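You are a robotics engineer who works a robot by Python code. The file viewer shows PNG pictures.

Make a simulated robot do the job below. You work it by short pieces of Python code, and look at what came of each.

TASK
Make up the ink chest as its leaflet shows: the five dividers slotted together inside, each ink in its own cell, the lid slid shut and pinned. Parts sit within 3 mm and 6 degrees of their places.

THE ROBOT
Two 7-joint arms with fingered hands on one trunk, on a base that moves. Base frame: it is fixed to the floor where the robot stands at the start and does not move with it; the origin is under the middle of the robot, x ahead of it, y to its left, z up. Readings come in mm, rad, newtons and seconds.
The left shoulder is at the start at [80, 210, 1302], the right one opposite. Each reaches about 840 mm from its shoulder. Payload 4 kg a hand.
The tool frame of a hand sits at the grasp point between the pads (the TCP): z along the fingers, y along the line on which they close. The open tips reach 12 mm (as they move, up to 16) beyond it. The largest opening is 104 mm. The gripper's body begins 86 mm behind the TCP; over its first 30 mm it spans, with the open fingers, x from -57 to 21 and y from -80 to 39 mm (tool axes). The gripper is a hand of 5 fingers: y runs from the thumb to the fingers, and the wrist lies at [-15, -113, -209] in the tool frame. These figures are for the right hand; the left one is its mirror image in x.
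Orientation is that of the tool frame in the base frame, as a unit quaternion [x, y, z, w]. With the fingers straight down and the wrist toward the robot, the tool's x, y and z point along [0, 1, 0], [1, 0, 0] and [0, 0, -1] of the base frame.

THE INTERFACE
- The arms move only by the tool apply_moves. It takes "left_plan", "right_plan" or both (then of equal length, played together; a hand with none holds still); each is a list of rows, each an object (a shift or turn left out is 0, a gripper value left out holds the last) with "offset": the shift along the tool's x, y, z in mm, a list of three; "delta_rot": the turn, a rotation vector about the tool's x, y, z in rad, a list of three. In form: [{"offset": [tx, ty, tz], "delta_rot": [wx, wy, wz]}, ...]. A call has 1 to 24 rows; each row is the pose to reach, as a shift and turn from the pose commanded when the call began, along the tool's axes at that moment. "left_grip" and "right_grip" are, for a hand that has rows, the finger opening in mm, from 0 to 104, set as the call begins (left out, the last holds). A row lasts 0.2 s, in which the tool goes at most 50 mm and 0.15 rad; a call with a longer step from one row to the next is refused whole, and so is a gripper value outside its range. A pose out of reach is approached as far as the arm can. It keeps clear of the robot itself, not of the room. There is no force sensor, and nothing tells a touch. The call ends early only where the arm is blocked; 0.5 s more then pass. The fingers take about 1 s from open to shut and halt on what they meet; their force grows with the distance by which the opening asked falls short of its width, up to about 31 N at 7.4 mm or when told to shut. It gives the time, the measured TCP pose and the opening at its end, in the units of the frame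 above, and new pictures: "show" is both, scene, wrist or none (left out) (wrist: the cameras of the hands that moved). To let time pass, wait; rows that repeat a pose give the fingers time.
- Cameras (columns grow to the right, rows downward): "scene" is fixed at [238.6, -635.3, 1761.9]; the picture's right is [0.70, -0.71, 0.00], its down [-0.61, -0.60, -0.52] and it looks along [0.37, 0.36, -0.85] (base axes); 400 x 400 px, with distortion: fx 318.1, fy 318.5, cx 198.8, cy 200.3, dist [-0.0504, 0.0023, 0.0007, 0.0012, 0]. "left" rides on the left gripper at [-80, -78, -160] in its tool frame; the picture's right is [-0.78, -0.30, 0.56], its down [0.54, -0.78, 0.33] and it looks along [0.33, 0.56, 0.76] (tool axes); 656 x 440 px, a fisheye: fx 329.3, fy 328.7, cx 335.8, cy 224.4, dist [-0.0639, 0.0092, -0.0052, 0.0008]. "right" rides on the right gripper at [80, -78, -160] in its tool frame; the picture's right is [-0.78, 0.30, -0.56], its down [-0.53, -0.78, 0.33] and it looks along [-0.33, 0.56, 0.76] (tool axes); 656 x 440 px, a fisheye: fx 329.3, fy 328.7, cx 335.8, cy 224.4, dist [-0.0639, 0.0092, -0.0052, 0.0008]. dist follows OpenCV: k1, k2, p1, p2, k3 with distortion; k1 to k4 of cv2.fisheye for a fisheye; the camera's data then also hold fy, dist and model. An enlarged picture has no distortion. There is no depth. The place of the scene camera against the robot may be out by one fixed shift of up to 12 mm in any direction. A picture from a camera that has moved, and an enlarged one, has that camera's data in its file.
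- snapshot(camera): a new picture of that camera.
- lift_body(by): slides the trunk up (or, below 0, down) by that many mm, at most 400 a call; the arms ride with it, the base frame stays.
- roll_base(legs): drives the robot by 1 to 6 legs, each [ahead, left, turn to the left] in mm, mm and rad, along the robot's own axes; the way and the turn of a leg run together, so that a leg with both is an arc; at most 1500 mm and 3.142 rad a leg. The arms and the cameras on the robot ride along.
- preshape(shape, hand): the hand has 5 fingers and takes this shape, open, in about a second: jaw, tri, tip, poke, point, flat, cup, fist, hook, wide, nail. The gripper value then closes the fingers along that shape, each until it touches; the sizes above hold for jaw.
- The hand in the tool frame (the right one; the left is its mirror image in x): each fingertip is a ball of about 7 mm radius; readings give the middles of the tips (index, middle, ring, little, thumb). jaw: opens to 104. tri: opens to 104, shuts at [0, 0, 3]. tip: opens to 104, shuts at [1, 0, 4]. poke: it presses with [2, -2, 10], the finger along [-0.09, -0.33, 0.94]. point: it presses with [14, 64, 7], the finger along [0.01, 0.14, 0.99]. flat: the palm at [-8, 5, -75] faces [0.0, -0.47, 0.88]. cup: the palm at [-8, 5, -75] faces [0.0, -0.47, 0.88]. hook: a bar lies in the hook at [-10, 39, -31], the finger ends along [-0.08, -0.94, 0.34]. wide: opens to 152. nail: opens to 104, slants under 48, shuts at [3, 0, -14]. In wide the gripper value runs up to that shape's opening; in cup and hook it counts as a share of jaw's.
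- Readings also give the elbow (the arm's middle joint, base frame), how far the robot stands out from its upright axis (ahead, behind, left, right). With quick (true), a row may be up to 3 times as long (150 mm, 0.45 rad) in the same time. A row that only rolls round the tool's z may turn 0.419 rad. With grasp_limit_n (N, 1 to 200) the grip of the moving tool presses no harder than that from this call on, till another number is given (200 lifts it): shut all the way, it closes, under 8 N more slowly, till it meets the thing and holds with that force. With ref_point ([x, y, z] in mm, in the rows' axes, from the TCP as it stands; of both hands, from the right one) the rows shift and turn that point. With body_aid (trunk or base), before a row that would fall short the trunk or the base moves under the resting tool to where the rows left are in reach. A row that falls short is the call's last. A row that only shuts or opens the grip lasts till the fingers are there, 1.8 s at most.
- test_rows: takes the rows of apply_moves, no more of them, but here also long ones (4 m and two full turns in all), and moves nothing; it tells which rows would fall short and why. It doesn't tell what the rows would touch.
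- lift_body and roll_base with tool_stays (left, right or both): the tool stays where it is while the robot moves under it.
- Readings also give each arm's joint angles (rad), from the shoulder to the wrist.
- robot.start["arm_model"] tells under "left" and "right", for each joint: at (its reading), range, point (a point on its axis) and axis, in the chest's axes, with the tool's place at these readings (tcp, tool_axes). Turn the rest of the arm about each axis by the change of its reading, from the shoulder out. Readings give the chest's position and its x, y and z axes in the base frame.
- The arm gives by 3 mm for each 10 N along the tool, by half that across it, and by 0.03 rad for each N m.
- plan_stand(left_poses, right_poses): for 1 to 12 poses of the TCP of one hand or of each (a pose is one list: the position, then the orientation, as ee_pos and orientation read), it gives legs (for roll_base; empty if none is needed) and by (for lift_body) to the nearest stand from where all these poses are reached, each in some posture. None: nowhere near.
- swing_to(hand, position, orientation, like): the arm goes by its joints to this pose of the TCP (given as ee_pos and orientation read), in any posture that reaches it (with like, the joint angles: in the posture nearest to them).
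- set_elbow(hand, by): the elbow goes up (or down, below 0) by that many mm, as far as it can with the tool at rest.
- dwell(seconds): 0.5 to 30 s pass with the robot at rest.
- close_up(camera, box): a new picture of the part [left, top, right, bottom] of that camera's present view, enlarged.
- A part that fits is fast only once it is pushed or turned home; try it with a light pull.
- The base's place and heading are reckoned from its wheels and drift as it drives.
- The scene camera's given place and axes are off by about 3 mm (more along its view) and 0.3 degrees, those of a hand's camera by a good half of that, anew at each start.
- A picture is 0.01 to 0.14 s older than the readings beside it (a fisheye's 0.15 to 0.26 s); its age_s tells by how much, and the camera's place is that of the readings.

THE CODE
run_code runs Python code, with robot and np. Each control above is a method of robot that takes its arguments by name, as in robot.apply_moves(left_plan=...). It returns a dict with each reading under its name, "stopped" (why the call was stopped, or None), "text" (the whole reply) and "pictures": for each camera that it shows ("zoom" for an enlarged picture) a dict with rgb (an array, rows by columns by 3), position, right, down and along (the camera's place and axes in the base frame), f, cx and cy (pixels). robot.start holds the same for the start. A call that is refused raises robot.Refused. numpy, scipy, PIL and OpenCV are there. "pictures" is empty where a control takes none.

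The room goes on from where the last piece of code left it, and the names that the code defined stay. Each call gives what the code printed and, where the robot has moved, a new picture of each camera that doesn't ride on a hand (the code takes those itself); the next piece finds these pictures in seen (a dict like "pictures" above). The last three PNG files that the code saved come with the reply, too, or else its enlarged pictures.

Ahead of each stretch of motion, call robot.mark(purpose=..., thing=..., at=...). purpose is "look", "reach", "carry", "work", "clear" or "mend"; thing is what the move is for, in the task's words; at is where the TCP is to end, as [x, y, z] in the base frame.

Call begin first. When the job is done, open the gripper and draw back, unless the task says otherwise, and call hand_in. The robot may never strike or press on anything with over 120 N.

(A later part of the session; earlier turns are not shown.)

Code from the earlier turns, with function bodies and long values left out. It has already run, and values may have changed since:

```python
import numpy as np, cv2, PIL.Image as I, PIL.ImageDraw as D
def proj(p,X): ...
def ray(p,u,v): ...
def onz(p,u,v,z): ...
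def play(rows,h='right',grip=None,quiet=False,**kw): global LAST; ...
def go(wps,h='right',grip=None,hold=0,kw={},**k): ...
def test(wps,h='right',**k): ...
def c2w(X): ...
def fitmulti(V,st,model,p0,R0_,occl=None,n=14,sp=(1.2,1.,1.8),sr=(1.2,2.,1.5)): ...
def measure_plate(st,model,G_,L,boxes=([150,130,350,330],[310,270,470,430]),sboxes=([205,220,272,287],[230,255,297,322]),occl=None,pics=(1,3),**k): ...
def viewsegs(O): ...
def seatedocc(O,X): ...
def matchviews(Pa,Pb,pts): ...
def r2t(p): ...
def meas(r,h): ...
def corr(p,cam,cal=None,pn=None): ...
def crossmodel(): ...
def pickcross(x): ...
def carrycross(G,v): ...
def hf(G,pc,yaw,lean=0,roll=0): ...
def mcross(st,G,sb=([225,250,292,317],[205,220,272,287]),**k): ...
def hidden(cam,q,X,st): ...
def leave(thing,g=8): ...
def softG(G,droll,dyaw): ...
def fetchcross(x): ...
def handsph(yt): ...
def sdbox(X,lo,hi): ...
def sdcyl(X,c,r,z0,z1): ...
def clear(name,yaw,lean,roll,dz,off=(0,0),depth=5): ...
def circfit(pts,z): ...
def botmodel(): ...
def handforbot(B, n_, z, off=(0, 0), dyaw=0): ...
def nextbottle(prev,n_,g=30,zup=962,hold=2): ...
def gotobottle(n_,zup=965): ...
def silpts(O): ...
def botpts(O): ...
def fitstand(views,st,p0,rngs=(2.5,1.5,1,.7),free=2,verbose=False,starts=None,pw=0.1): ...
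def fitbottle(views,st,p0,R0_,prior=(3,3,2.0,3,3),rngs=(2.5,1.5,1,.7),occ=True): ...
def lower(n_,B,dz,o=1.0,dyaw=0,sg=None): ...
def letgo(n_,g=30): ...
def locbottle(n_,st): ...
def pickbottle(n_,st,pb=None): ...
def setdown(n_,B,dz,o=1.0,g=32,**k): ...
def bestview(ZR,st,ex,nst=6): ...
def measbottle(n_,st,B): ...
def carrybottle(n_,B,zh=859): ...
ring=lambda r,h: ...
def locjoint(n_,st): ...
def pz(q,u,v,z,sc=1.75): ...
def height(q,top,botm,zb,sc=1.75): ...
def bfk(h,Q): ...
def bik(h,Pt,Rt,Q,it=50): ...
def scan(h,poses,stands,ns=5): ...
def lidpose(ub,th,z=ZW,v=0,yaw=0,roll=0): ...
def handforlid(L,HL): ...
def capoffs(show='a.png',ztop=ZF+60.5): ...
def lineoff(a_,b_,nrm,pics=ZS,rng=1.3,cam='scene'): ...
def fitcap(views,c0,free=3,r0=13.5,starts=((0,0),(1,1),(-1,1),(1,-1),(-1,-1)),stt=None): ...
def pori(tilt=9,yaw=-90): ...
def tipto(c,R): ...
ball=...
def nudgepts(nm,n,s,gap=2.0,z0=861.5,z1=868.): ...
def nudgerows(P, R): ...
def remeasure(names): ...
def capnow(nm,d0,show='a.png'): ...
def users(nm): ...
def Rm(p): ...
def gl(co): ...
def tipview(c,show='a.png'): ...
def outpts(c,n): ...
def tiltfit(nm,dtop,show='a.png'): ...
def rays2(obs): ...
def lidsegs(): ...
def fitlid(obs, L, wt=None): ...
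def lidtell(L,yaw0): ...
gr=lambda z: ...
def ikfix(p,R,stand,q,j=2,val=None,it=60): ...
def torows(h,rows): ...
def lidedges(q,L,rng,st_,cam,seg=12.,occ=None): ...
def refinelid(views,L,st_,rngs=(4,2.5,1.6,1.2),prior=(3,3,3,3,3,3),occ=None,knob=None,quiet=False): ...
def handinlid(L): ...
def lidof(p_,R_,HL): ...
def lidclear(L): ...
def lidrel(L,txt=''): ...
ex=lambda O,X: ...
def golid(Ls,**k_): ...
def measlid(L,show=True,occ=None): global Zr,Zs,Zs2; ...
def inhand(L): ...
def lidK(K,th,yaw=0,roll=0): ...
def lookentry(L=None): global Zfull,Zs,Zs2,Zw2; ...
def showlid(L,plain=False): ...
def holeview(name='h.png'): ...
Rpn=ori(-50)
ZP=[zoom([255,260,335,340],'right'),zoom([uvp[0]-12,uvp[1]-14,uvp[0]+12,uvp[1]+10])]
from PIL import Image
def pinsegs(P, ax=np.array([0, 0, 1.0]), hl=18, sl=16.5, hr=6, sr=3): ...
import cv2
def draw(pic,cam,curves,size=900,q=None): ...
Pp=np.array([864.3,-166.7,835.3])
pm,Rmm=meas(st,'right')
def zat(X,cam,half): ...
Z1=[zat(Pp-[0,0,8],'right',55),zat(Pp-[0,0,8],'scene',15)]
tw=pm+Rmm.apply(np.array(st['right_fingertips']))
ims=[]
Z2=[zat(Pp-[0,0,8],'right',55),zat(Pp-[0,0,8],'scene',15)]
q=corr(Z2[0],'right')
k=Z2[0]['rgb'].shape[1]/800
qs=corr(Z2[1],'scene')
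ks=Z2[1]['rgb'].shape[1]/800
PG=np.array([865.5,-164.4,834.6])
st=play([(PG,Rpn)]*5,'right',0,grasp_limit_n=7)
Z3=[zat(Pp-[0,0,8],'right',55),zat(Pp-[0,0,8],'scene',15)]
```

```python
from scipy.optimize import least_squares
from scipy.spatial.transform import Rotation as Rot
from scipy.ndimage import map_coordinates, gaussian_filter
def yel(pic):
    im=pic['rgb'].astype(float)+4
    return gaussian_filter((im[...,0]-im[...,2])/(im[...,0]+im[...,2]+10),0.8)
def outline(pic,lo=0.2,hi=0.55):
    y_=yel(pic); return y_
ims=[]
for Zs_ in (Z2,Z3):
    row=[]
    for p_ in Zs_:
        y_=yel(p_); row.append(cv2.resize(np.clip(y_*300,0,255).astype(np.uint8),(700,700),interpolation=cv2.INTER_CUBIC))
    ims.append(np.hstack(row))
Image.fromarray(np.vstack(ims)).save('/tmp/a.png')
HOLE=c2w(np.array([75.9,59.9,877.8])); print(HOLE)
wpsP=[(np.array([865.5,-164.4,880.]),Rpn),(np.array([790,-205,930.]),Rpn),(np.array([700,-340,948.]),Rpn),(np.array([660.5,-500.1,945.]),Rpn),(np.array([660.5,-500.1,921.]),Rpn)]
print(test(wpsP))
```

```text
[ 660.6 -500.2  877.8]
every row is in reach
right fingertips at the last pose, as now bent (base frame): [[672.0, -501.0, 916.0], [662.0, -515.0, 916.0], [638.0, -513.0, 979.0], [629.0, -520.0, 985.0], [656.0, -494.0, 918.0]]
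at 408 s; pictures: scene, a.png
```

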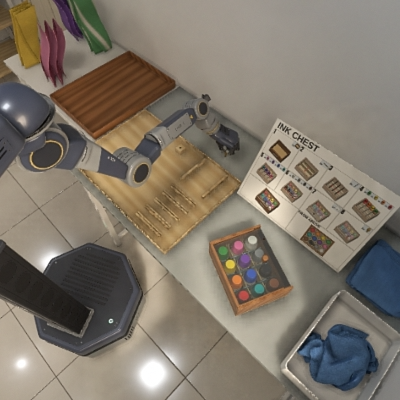

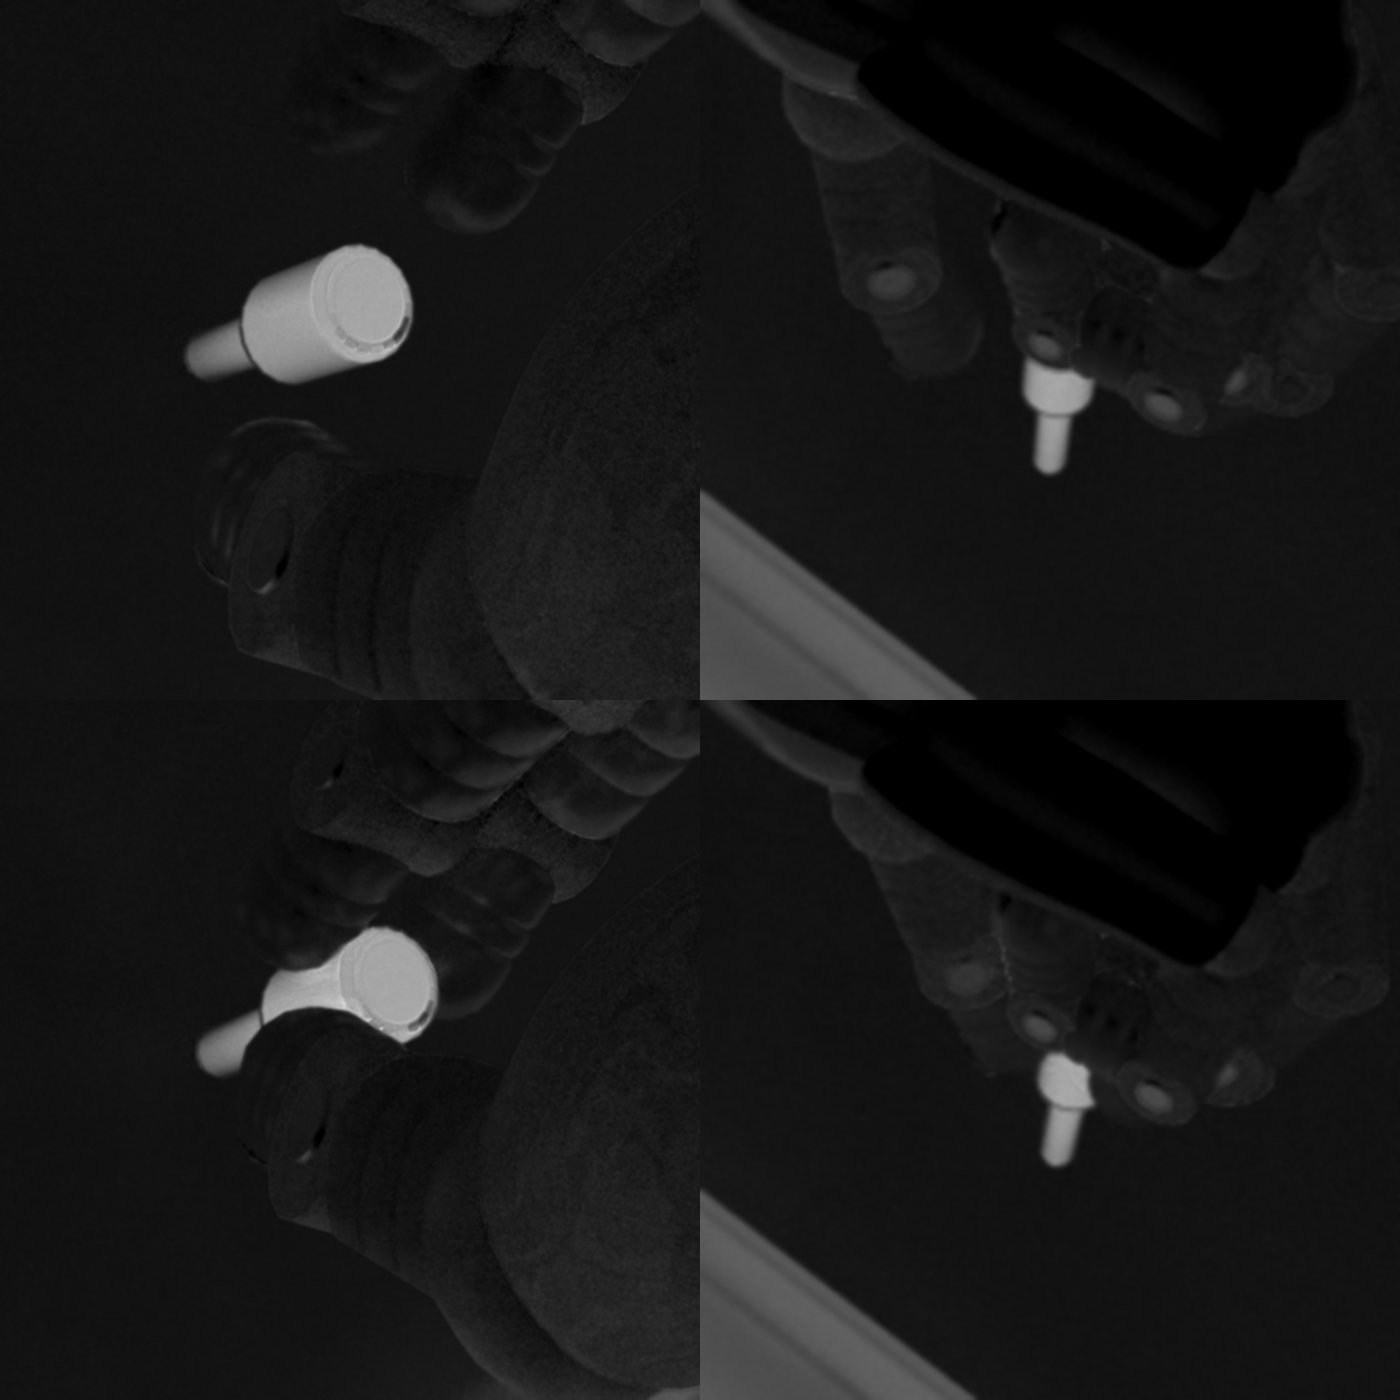

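```python
def pin_outline(pic,th=0.3,step=3,seed=None):
    y_=yel(pic); K=3
    yy=cv2.resize(y_.astype(np.float32),None,fx=K,fy=K,interpolation=cv2.INTER_CUBIC)
    m=(yy>th).astype(np.uint8)
    m=cv2.morphologyEx(m,cv2.MORPH_CLOSE,np.ones((9,9),np.uint8))
    n,lab,stt,cen=cv2.connectedComponentsWithStats(m)
    H=m.shape[0]
    keep=[i for i in range(1,n) if stt[i,4]>1500 and np.hypot(cen[i,0]-H/2,cen[i,1]-H/2)<0.3*H]
    m=np.isin(lab,keep).astype(np.uint8)
    cs,_=cv2.findContours(m,cv2.RETR_EXTERNAL,cv2.CHAIN_APPROX_NONE)
    P=np.vstack([c[:,0,:] for c in cs])[::step*K].astype(float)
    return (P+0.5)/K-0.5
def raysof(q,P):
    out=[]
    for u,v in P:
        d=ray(q,u,v)
        if isinstance(d,tuple): d=d[1]
        out.append(np.array(d,float)/np.linalg.norm(d))
    return np.array(q['position'],float),np.array(out)
def sdf_rc(rho,h,r_,h0,h1,rd):
    dx=rho-(r_-rd); dy=np.abs(h-(h0+h1)/2)-((h1-h0)/2-rd)
    return np.minimum(np.maximum(dx,dy),0)+np.hypot(np.maximum(dx,0),np.maximum(dy,0))-rd
DIM=dict(hr=6.,hl=16.,sr=3.,L=34.5,rd=1.2,rt=1.5)
def pin_res(o,D,T,ax,dim):
    c=T-ax*dim['L']/2
    t0=D@(c-o)
    ts=t0[:,None]+np.linspace(-26,26,261)[None]
    X=o+D[:,None,:]*ts[...,None]-T
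    h=-(X@ax); rho=np.linalg.norm(X+h[...,None]*ax,axis=-1)
    s=np.minimum(sdf_rc(rho,h,dim['hr'],0,dim['hl'],dim['rd']),sdf_rc(rho,h,dim['sr'],5,dim['L'],dim['rt']))
    return s.min(1)
def axof(a_,b_):
    v=np.array([a_,b_,1.]); return v/np.linalg.norm(v)
def dots(pic,P,res=None,size=700):
    im=draw(pic,None,[],size,q=1); k=size/pic['rgb'].shape[1]
    for i,(u,v) in enumerate(P):
        c=(0,255,0) if res is None or abs(res[i])<0.3 else (255,0,0)
        cv2.circle(im,(int((u+.5)*k),int((v+.5)*k)),1,c,-1)
    return im
V=[(ZP[0],'right'),(ZP[1],'scene'),(Z2[0],'right'),(Z2[1],'scene')]
OB=[]
for p_,cam in V:
    P=pin_outline(p_); 
    if p_ is Z2[1]: P=P[P[:,1]>440*400/800]
    q=corr(p_,cam); OB.append((q,P)+raysof(q,P))
T0=np.array([865.,-166,835.])
keys=['hr','hl','sr','L','rd','rt']
def f(x):
    dim=dict(zip(keys,x[:6])); out=[]
    for i,(q,P,o,D) in enumerate(OB):
        T=T0+x[6+2*i]*np.array(q['right'])+x[7+2*i]*np.array(q['down'])
        out.append(pin_res(o,D,T,np.array([0,0,1.]),dim))
    return np.concatenate(out)
x0=np.r_[[DIM[k] for k in keys],np.zeros(8)]
s=least_squares(f,x0,loss='soft_l1',f_scale=1.0,diff_step=None,x_scale=1.0)
s=least_squares(f,s.x,loss='cauchy',f_scale=0.2)
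print(s.x, np.median(np.abs(s.fun)))
DIM=dict(zip(keys,s.x[:6]))
i0=0; ims=[]
for (p_,cam),(q,P,o,D) in zip(V,OB):
    ims.append(dots(p_,P,s.fun[i0:i0+len(P)])); i0+=len(P)
Image.fromarray(np.vstack([np.hstack(ims[:2]),np.hstack(ims[2:])])).save('/tmp/a.png')
```

```text
[ 5.5 15.8  1.9 36.3 -1.3  4.2  1.2 -0.7 -1.3  1.3 -2.4 -1.5 -1.5  2. ] 0.16024350760648842
at 408 s; pictures: a.png
```

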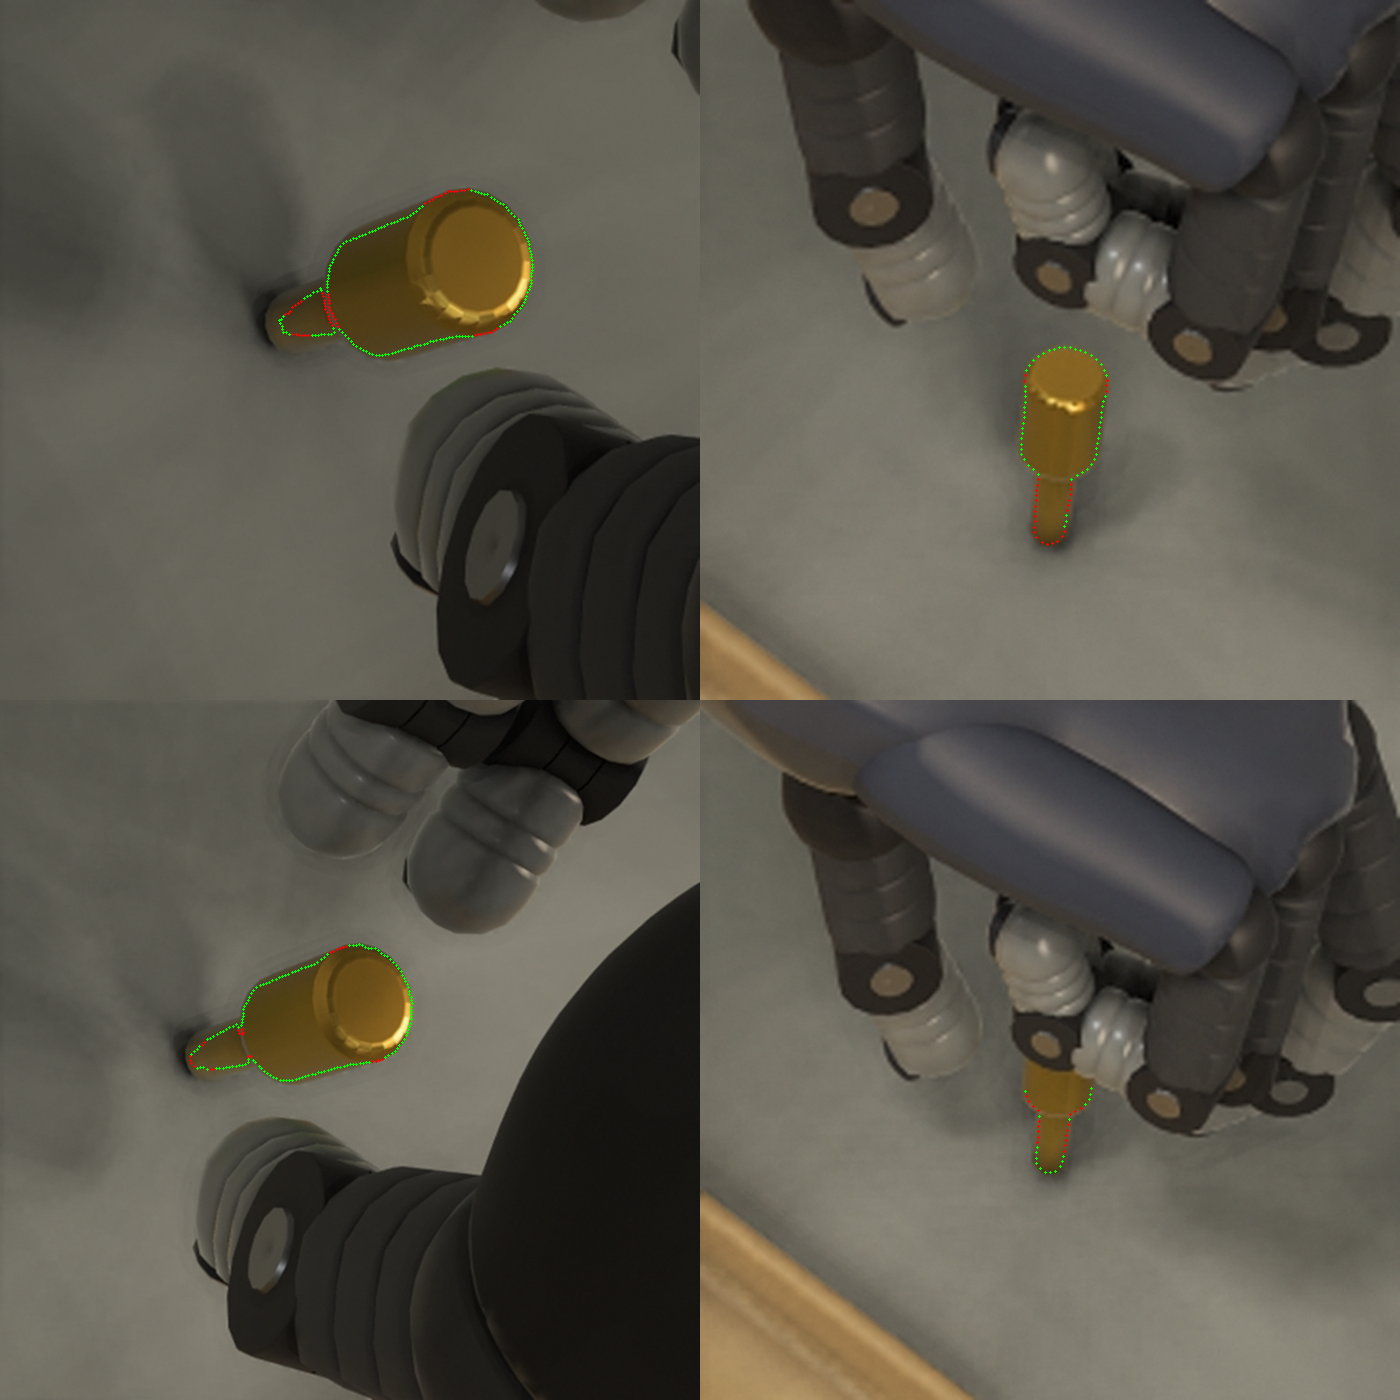

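```python
OB=[]
for p_,cam in V:
    P=pin_outline(p_,th=0.15 if cam=='right' else 0.22)
    if p_ is Z2[1]: P=P[(P[:,1]>440*400/800)&(abs(P[:,0]-204)<30)]
    if p_ is ZP[1]: P=P[(abs(P[:,0]-208)<32)&(P[:,1]>190)]
    q=corr(p_,cam); OB.append((q,P)+raysof(q,P))
x0=np.r_[6,16,3,36,1.2,1.5,s.x[6:]]
lb=np.r_[5,10,2,30,0.3,0.3,-9*np.ones(8)]; ub=np.r_[7,20,3.5,40,2.5,2.9,9*np.ones(8)]
s=least_squares(f,x0,loss='cauchy',f_scale=0.3,bounds=(lb,ub))
print(np.round(s.x,2).tolist(), np.median(np.abs(s.fun)))
DIM=dict(zip(keys,s.x[:6]))
i0=0; ims=[]
for (p_,cam),(q,P,o,D) in zip(V,OB):
    ims.append(dots(p_,P,s.fun[i0:i0+len(P)],600)); i0+=len(P)
# gripped
OB3=[]
for p_,cam in zip(Z3,('right','scene')):
    P=pin_outline(p_,th=0.17 if cam=='right' else 0.22)
    k=800/p_['rgb'].shape[1]; Q=P*k
    if cam=='right':
        m=((Q[:,0]<296)&(Q[:,1]<372))|(Q[:,0]<268)|((Q[:,0]>415)&(Q[:,1]<385)&((Q[:,0]>470)|(Q[:,1]<300)))
    else:
        m=(Q[:,1]>468)&(abs(Q[:,0]-412)<40)|((Q[:,1]>435)&(Q[:,0]>380)&(Q[:,0]<400))
    P=P[m]; q=corr(p_,cam); OB3.append((q,P)+raysof(q,P))
def f3(x):
    out=[]
    for i,(q,P,o,D) in enumerate(OB3):
        T=np.array([867,-165,836.])+x[2+2*i]*np.array(q['right'])+x[3+2*i]*np.array(q['down'])
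        out.append(pin_res(o,D,T,axof(x[0],x[1]),DIM))
    return np.concatenate(out)
s3=least_squares(f3,np.zeros(6),loss='soft_l1',f_scale=1.0,x_scale=[.03,.03,1,1,1,1])
s3=least_squares(f3,s3.x,loss='cauchy',f_scale=0.3,x_scale=[.03,.03,1,1,1,1])
print(np.round(s3.x,3).tolist(), np.median(np.abs(s3.fun)), np.degrees(s3.x[:2]), Rpn.inv().apply(axof(*s3.x[:2]))*57.3)
i0=0
for p_,(q,P,o,D) in zip(Z3,OB3):
    ims.append(dots(p_,P,s3.fun[i0:i0+len(P)],600)); i0+=len(P)
Image.fromarray(np.vstack([np.hstack(ims[0::2]),np.hstack(ims[1::2])])).save('/tmp/a.png')
```

```text
[5.84, 15.45, 2.56, 35.78, 0.3, 2.55, 1.04, -0.66, -1.29, 1.34, -2.49, -1.51, -1.34, 1.29] 0.061534993128179866
[0.024, -0.058, 1.312, -1.597, 1.202, 2.947] 0.06566679187511959 [ 1.3 -3.3] [ -1.1   3.4 -57.2]
at 408 s; pictures: a.png
```

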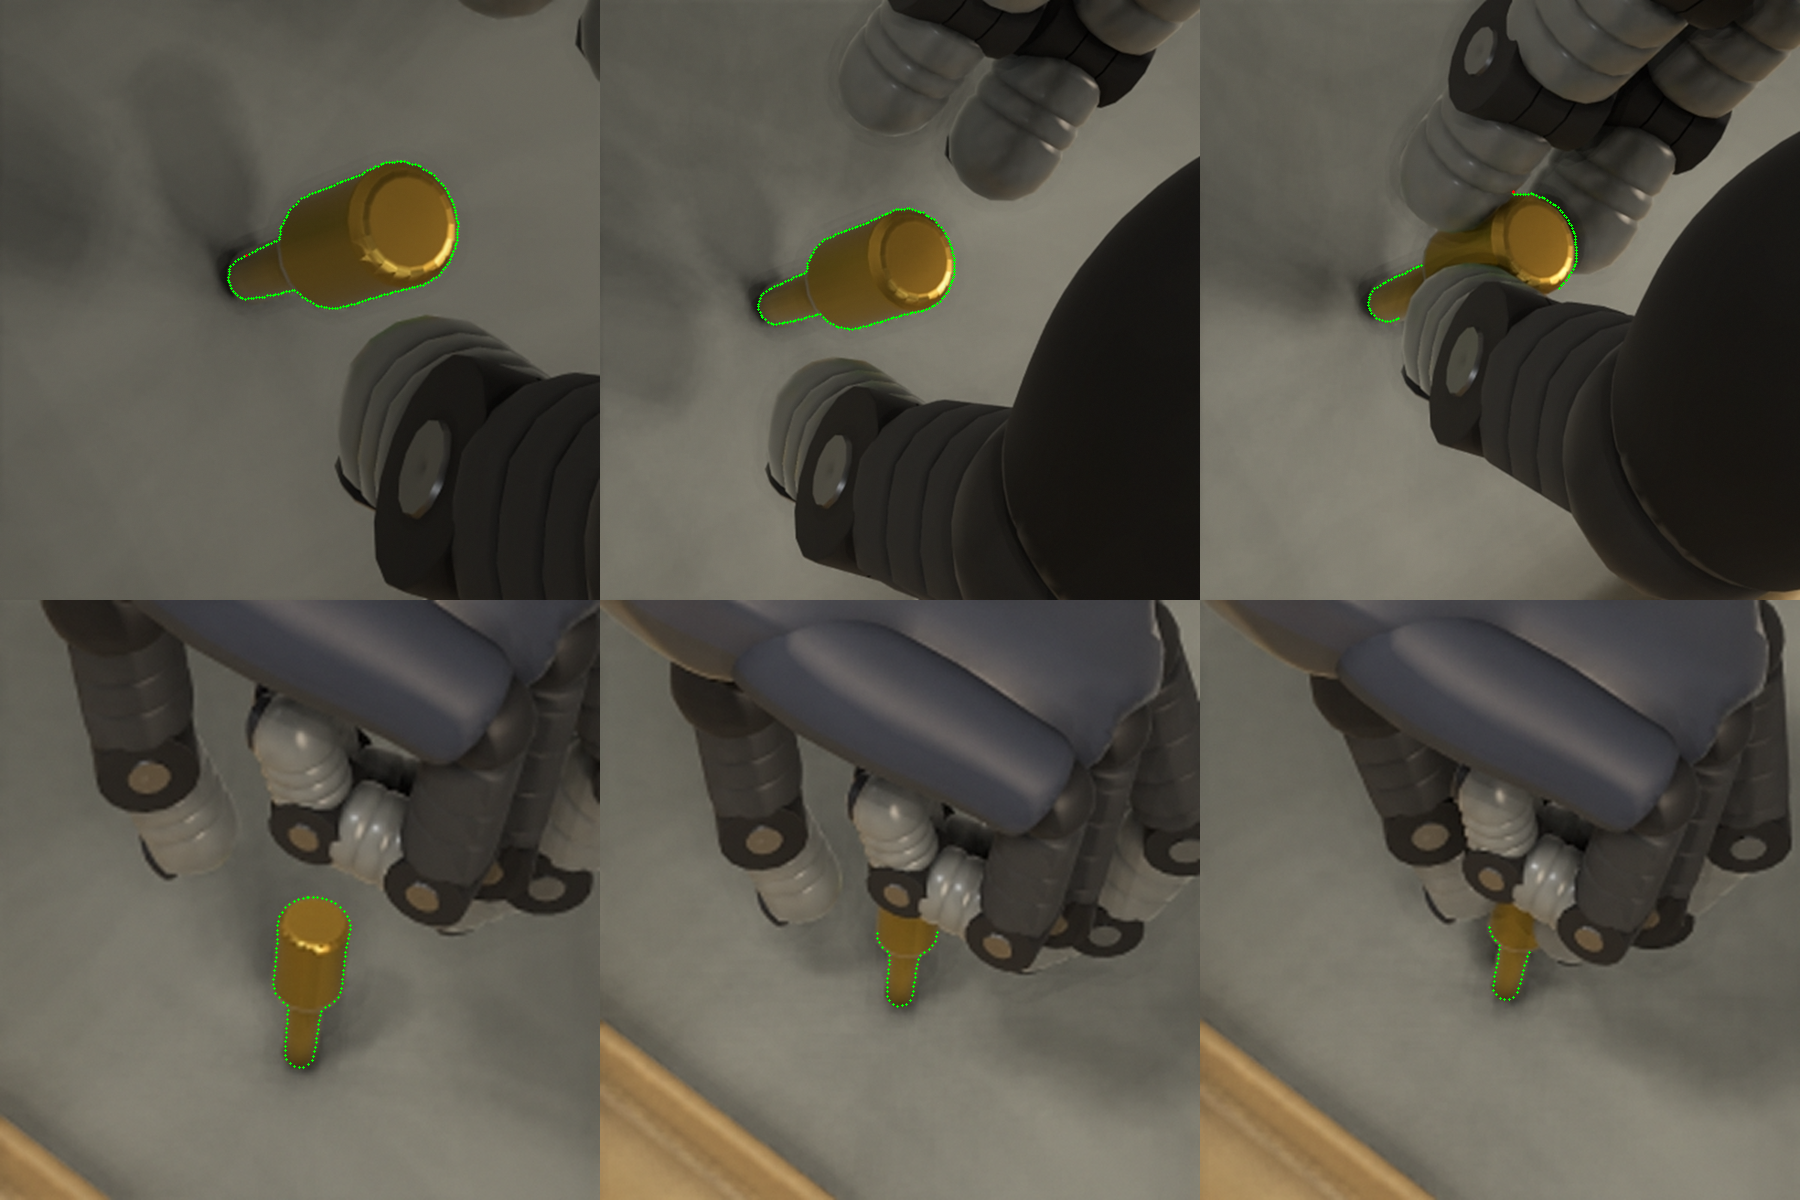

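```python
ax3=axof(*s3.x[:2])
rv=np.cross(ax3,[0,0,1.]); Rfix=Rot.from_rotvec(rv/np.linalg.norm(rv)*np.arcsin(np.linalg.norm(rv)))
Rpi=Rfix*Rpn
wpsP=[(np.array([865.5,-164.4,880.]),Rpn),(np.array([790,-205,930.]),Rpn),(np.array([700,-340,948.]),Rpi),(np.array([660.3,-500.1,946.]),Rpi),(np.array([660.3,-500.1,921.]),Rpi)]
test(wpsP)
robot.mark(purpose='carry',thing='pin',at=[660.6,-500.2,892.])
st=go(wpsP,vmax=36,acc=10,blend=22)
print(st['right_finger_gap'], st['right_fingertips'])
def pinpics(X=None):
    X=HOLE+[0,0,14] if X is None else X
    return [zat(X,'right',55),zat(X,'scene',16)]
Z4=pinpics()
Image.fromarray(np.hstack([draw(Z4[0],'right',[],900),draw(Z4[1],'scene',[],900)])).save('/tmp/a.png')
```

```text
t 411.8 right pos [ 661.2 -500.9  920.6] err [ 0.9 -0.8 -0.4] rot err(mrad) [1.7 1.1 0.4] gap 4.0 stopped None
4.0 [[8.5, 6.6, 4.1], [-9.1, 9.7, 4.5], [-25.0, -2.8, -64.8], [-36.4, -5.3, -69.6], [0.9, -9.9, 2.7]]
at 412 s; pictures: scene, a.png
```

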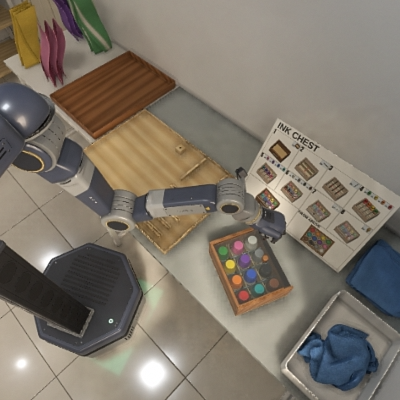

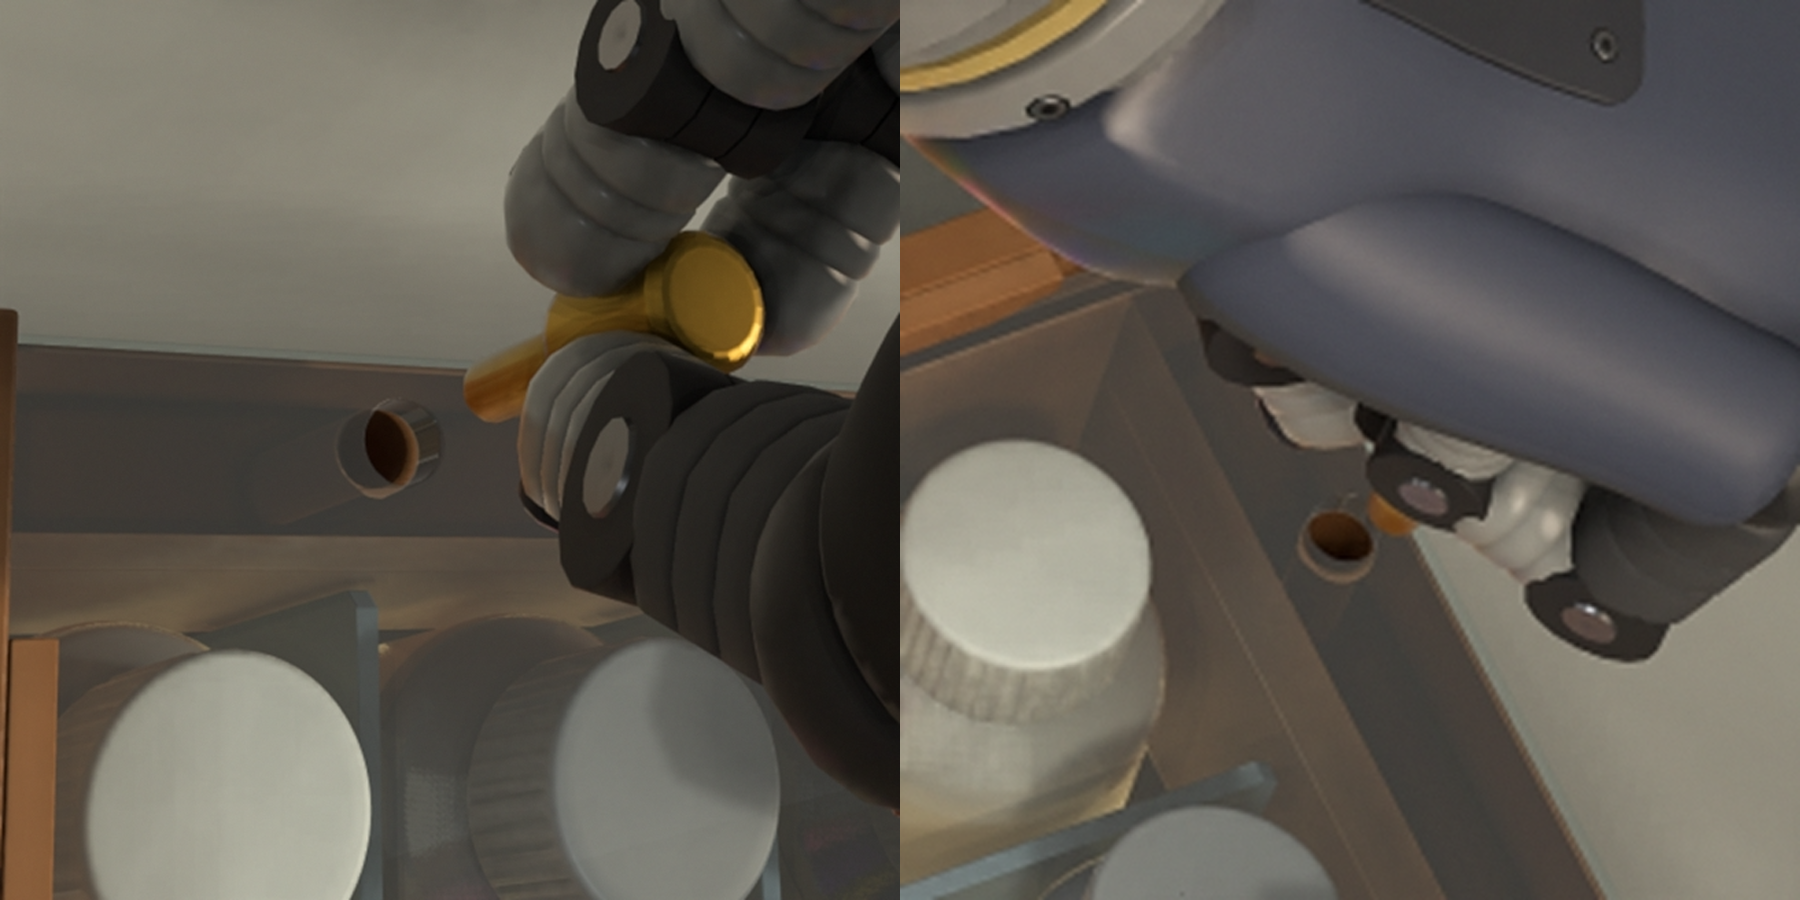

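```python
Z5=[zat(HOLE+[0,0,4],'right',22),zat(HOLE+[0,0,3],'scene',7)]
def grid(im,stp=100):
    im=im.copy()
    for x in range(0,im.shape[1],stp):
        for y in range(0,im.shape[0],stp):
            cv2.drawMarker(im,(x,y),(0,255,255),cv2.MARKER_CROSS,5,1)
    return im
def boost(im,g=1.8): return np.clip(im.astype(float)*g,0,255).astype(np.uint8)
Image.fromarray(np.hstack([grid(boost(draw(Z5[0],'right',[],900))),grid(boost(draw(Z5[1],'scene',[],900)))])).save('/tmp/a.png')
print(Z5[0]['rgb'].shape,Z5[1]['rgb'].shape)
```

```text
(656, 656, 3) (400, 400, 3)
at 412 s; pictures: a.png
```

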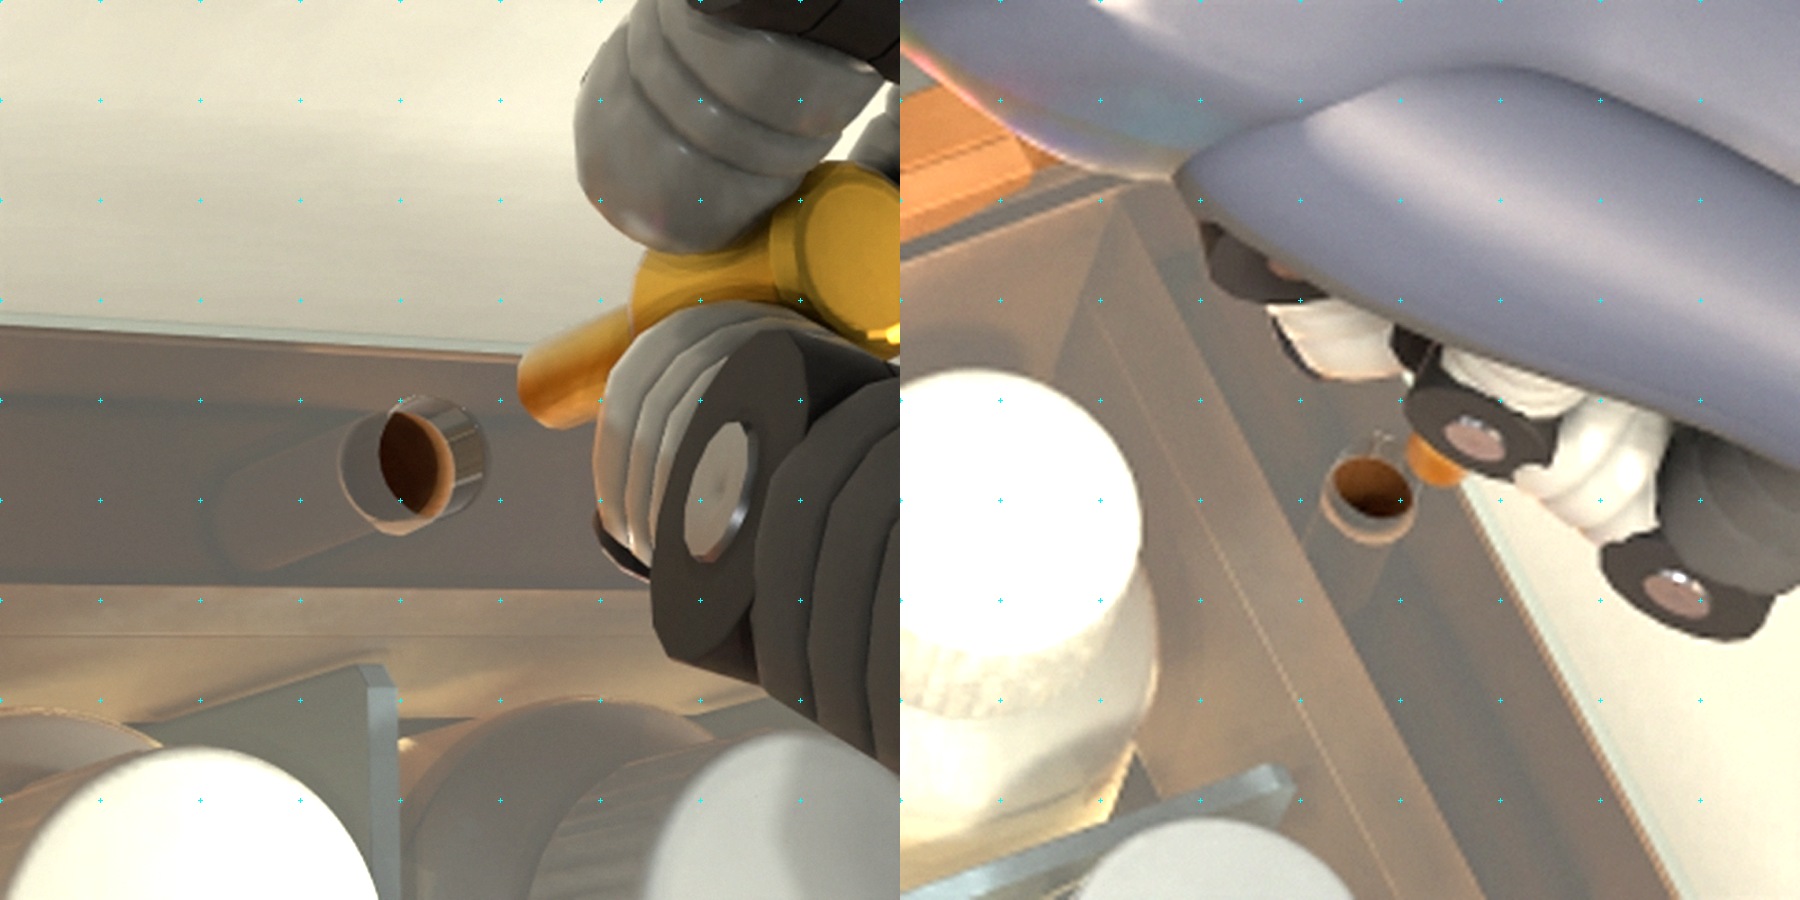

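```python
qw=corr(Z5[0],'right'); qs=corr(Z5[1],'scene'); kw5=656/900; ks5=400/900
def tri2(w,s_,qw=None,qs=None):
    return rays2([(qw,(w[0]+.5)*kw5-.5,(w[1]+.5)*kw5-.5),(qs,(s_[0]+.5)*ks5-.5,(s_[1]+.5)*ks5-.5)])
Htop,e1=tri2((433,456),(477,476),qw,qs); Hbot,e2=tri2((397,471),(467,502),qw,qs); Hch,e3=tri2((391,463),(472,494),qw,qs); Tp,e4=tri2((559,385),(540,453),qw,qs)
print(Htop,e1,Hbot,e2,Hch,e3,Tp,e4,sep='\n')
def circ(C,r_):
    t=np.linspace(0,2*np.pi,49); return C+r_*np.c_[np.cos(t),np.sin(t),0*t]
def crop(im,c,h,size=800):
    return cv2.resize(im[c[1]-h:c[1]+h,c[0]-h:c[0]+h],(size,size),interpolation=cv2.INTER_CUBIC)
ims=[];raw=[]
for p_,cam,q,c in ((Z5[0],'right',qw,(470,440)),(Z5[1],'scene',qs,(490,480))):
    pb=dict(p_); pb['rgb']=boost(p_['rgb'])
    im=draw(pb,cam,[circ(Htop,3.65),circ(Hbot,3.65),ball(Tp,q,2.55)],2700,q=q)
    ims.append(crop(im,(c[0]*3,c[1]*3),450)); raw.append(crop(draw(pb,cam,[],2700,q=q),(c[0]*3,c[1]*3),450))
Image.fromarray(np.vstack([np.hstack(ims),np.hstack(raw)])).save('/tmp/a.png')
```

```text
[ 660.9 -500.4  877.4]
[0.22912481451523706, 0.22912481451515554]
[ 660.8 -500.5  872.2]
[0.24724278524710488, 0.24724278524741816]
[ 661.5 -500.3  872.3]
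[0.14030591935649891, 0.14030591935657785]
[ 661.7 -504.7  887.9]
[0.4175984037994482, 0.41759840379949753]
at 412 s; pictures: a.png
```

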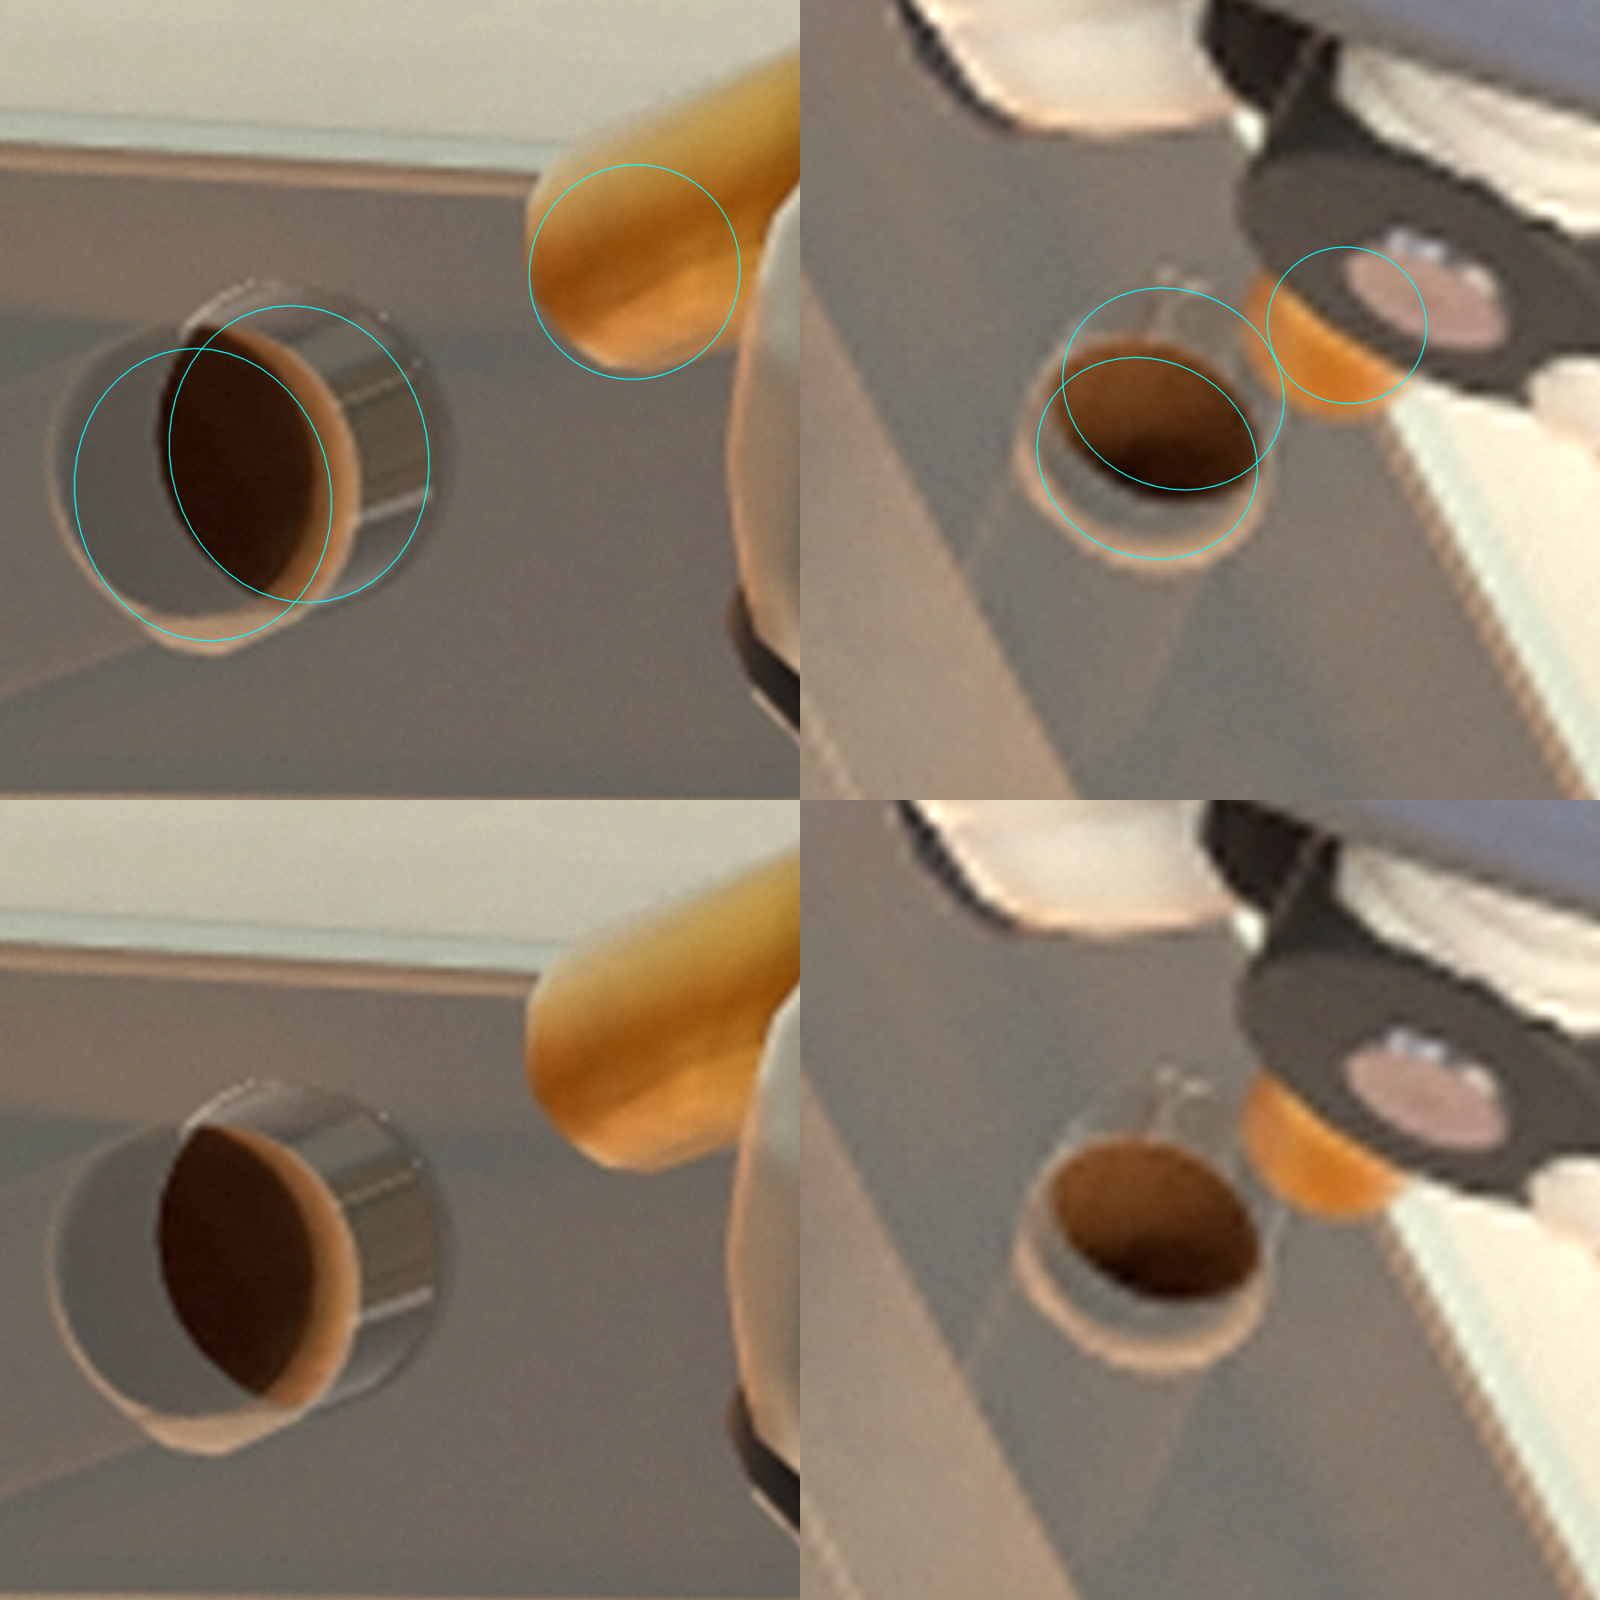

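```python
def fitpin_wrist(pic,T0,mask,th=0.27):
    P=pin_outline(pic,th=th); Q=P*900/pic['rgb'].shape[1]
    P=P[mask(Q)]; q=corr(pic,'right'); o,D=raysof(q,P)
    def g(x):
        T=T0+x[2]*np.array(q['right'])+x[3]*np.array(q['down'])
        return pin_res(o,D,T,axof(x[0],x[1]),DIM)
    s_=least_squares(g,np.zeros(4),loss='soft_l1',f_scale=1.0,x_scale=[.03,.03,1,1])
    s_=least_squares(g,s_.x,loss='cauchy',f_scale=0.3,x_scale=[.03,.03,1,1])
    T=T0+s_.x[2]*np.array(q['right'])+s_.x[3]*np.array(q['down']); ax=axof(*s_.x[:2])
    return T,ax,P,s_.fun
mk=lambda Q: ((Q[:,0]<540)&(Q[:,1]<352))|((Q[:,0]<515)&(Q[:,0]>450)&(Q[:,1]<440))|((Q[:,0]>680)&(Q[:,1]<365)&((Q[:,0]>735)|(Q[:,1]<280)))
T4,ax4,P4,r4=fitpin_wrist(Z4[0],np.array([661.5,-503,921.]),mk,0.22)
print(T4,np.degrees(ax4[:2]),T4-ax4*(DIM['L']-2.6),np.median(abs(r4)))
Image.fromarray(dots(Z4[0],P4,r4,900)).save('/tmp/a.png')
```

```text
[ 662.2 -504.6  922.6] [ 0.3 -1.3] [ 662.  -503.8  889.4] 0.05391158247306427
at 412 s; pictures: a.png
```

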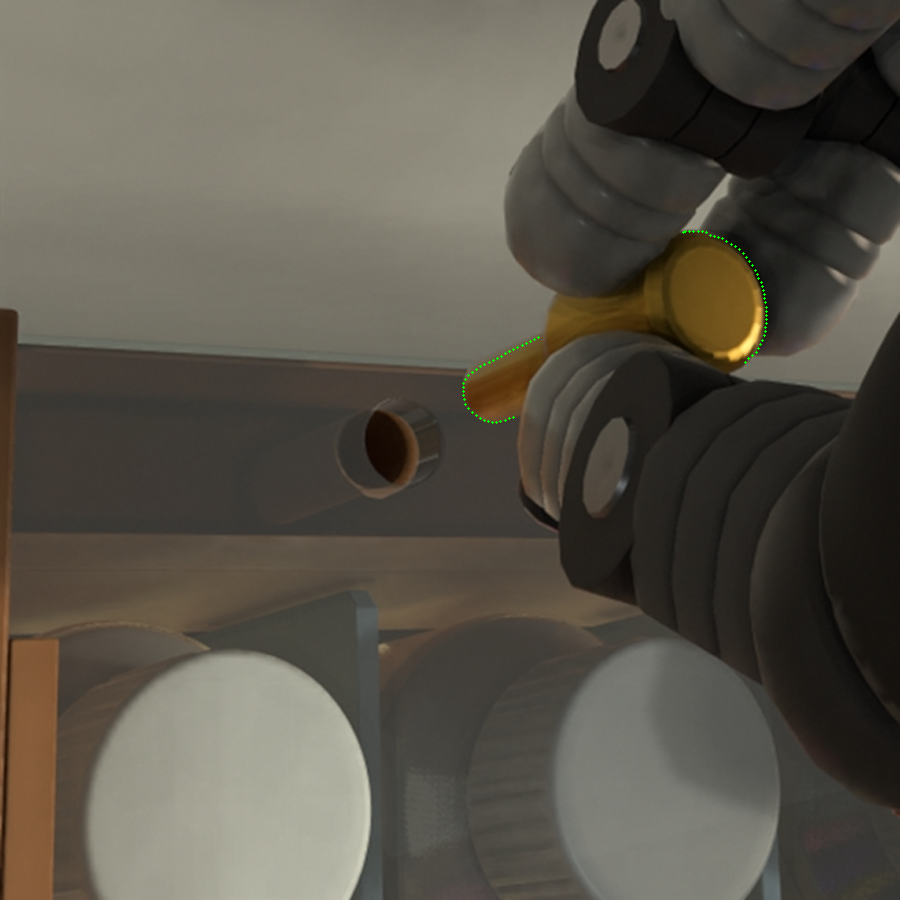

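```python
Pn=np.array([660.3-0.4,-500.1+4.0,914.5])
robot.mark(purpose='carry',thing='pin',at=[Pn[0],Pn[1],892.5])
st=play([(np.array([660.1,-497.8,919.5]),Rpi),(np.array([Pn[0],Pn[1],917.]),Rpi),(Pn,Rpi)],'right')
Z6=[zat(HOLE+[0,0,4],'right',22),zat(HOLE+[0,0,3],'scene',7)]
def showhole(Z,curves=[],name='/tmp/a.png'):
    raw=[]
    for p_,cam,c in ((Z[0],'right',(470,440)),(Z[1],'scene',(490,480))):
        pb=dict(p_); pb['rgb']=boost(p_['rgb']); q=corr(p_,cam)
        raw.append(grid(crop(draw(pb,cam,curves,2700,q=q),(c[0]*3,c[1]*3),600,800)))
    Image.fromarray(np.hstack(raw)).save(name)
showhole(Z6)
```

```text
t 412.7 right pos [ 659.6 -496.4  913.4] err [-0.3 -0.3 -1.1] rot err(mrad) [1.  3.  0.4] gap 4.0 stopped None
at 413 s; pictures: scene, a.png
```

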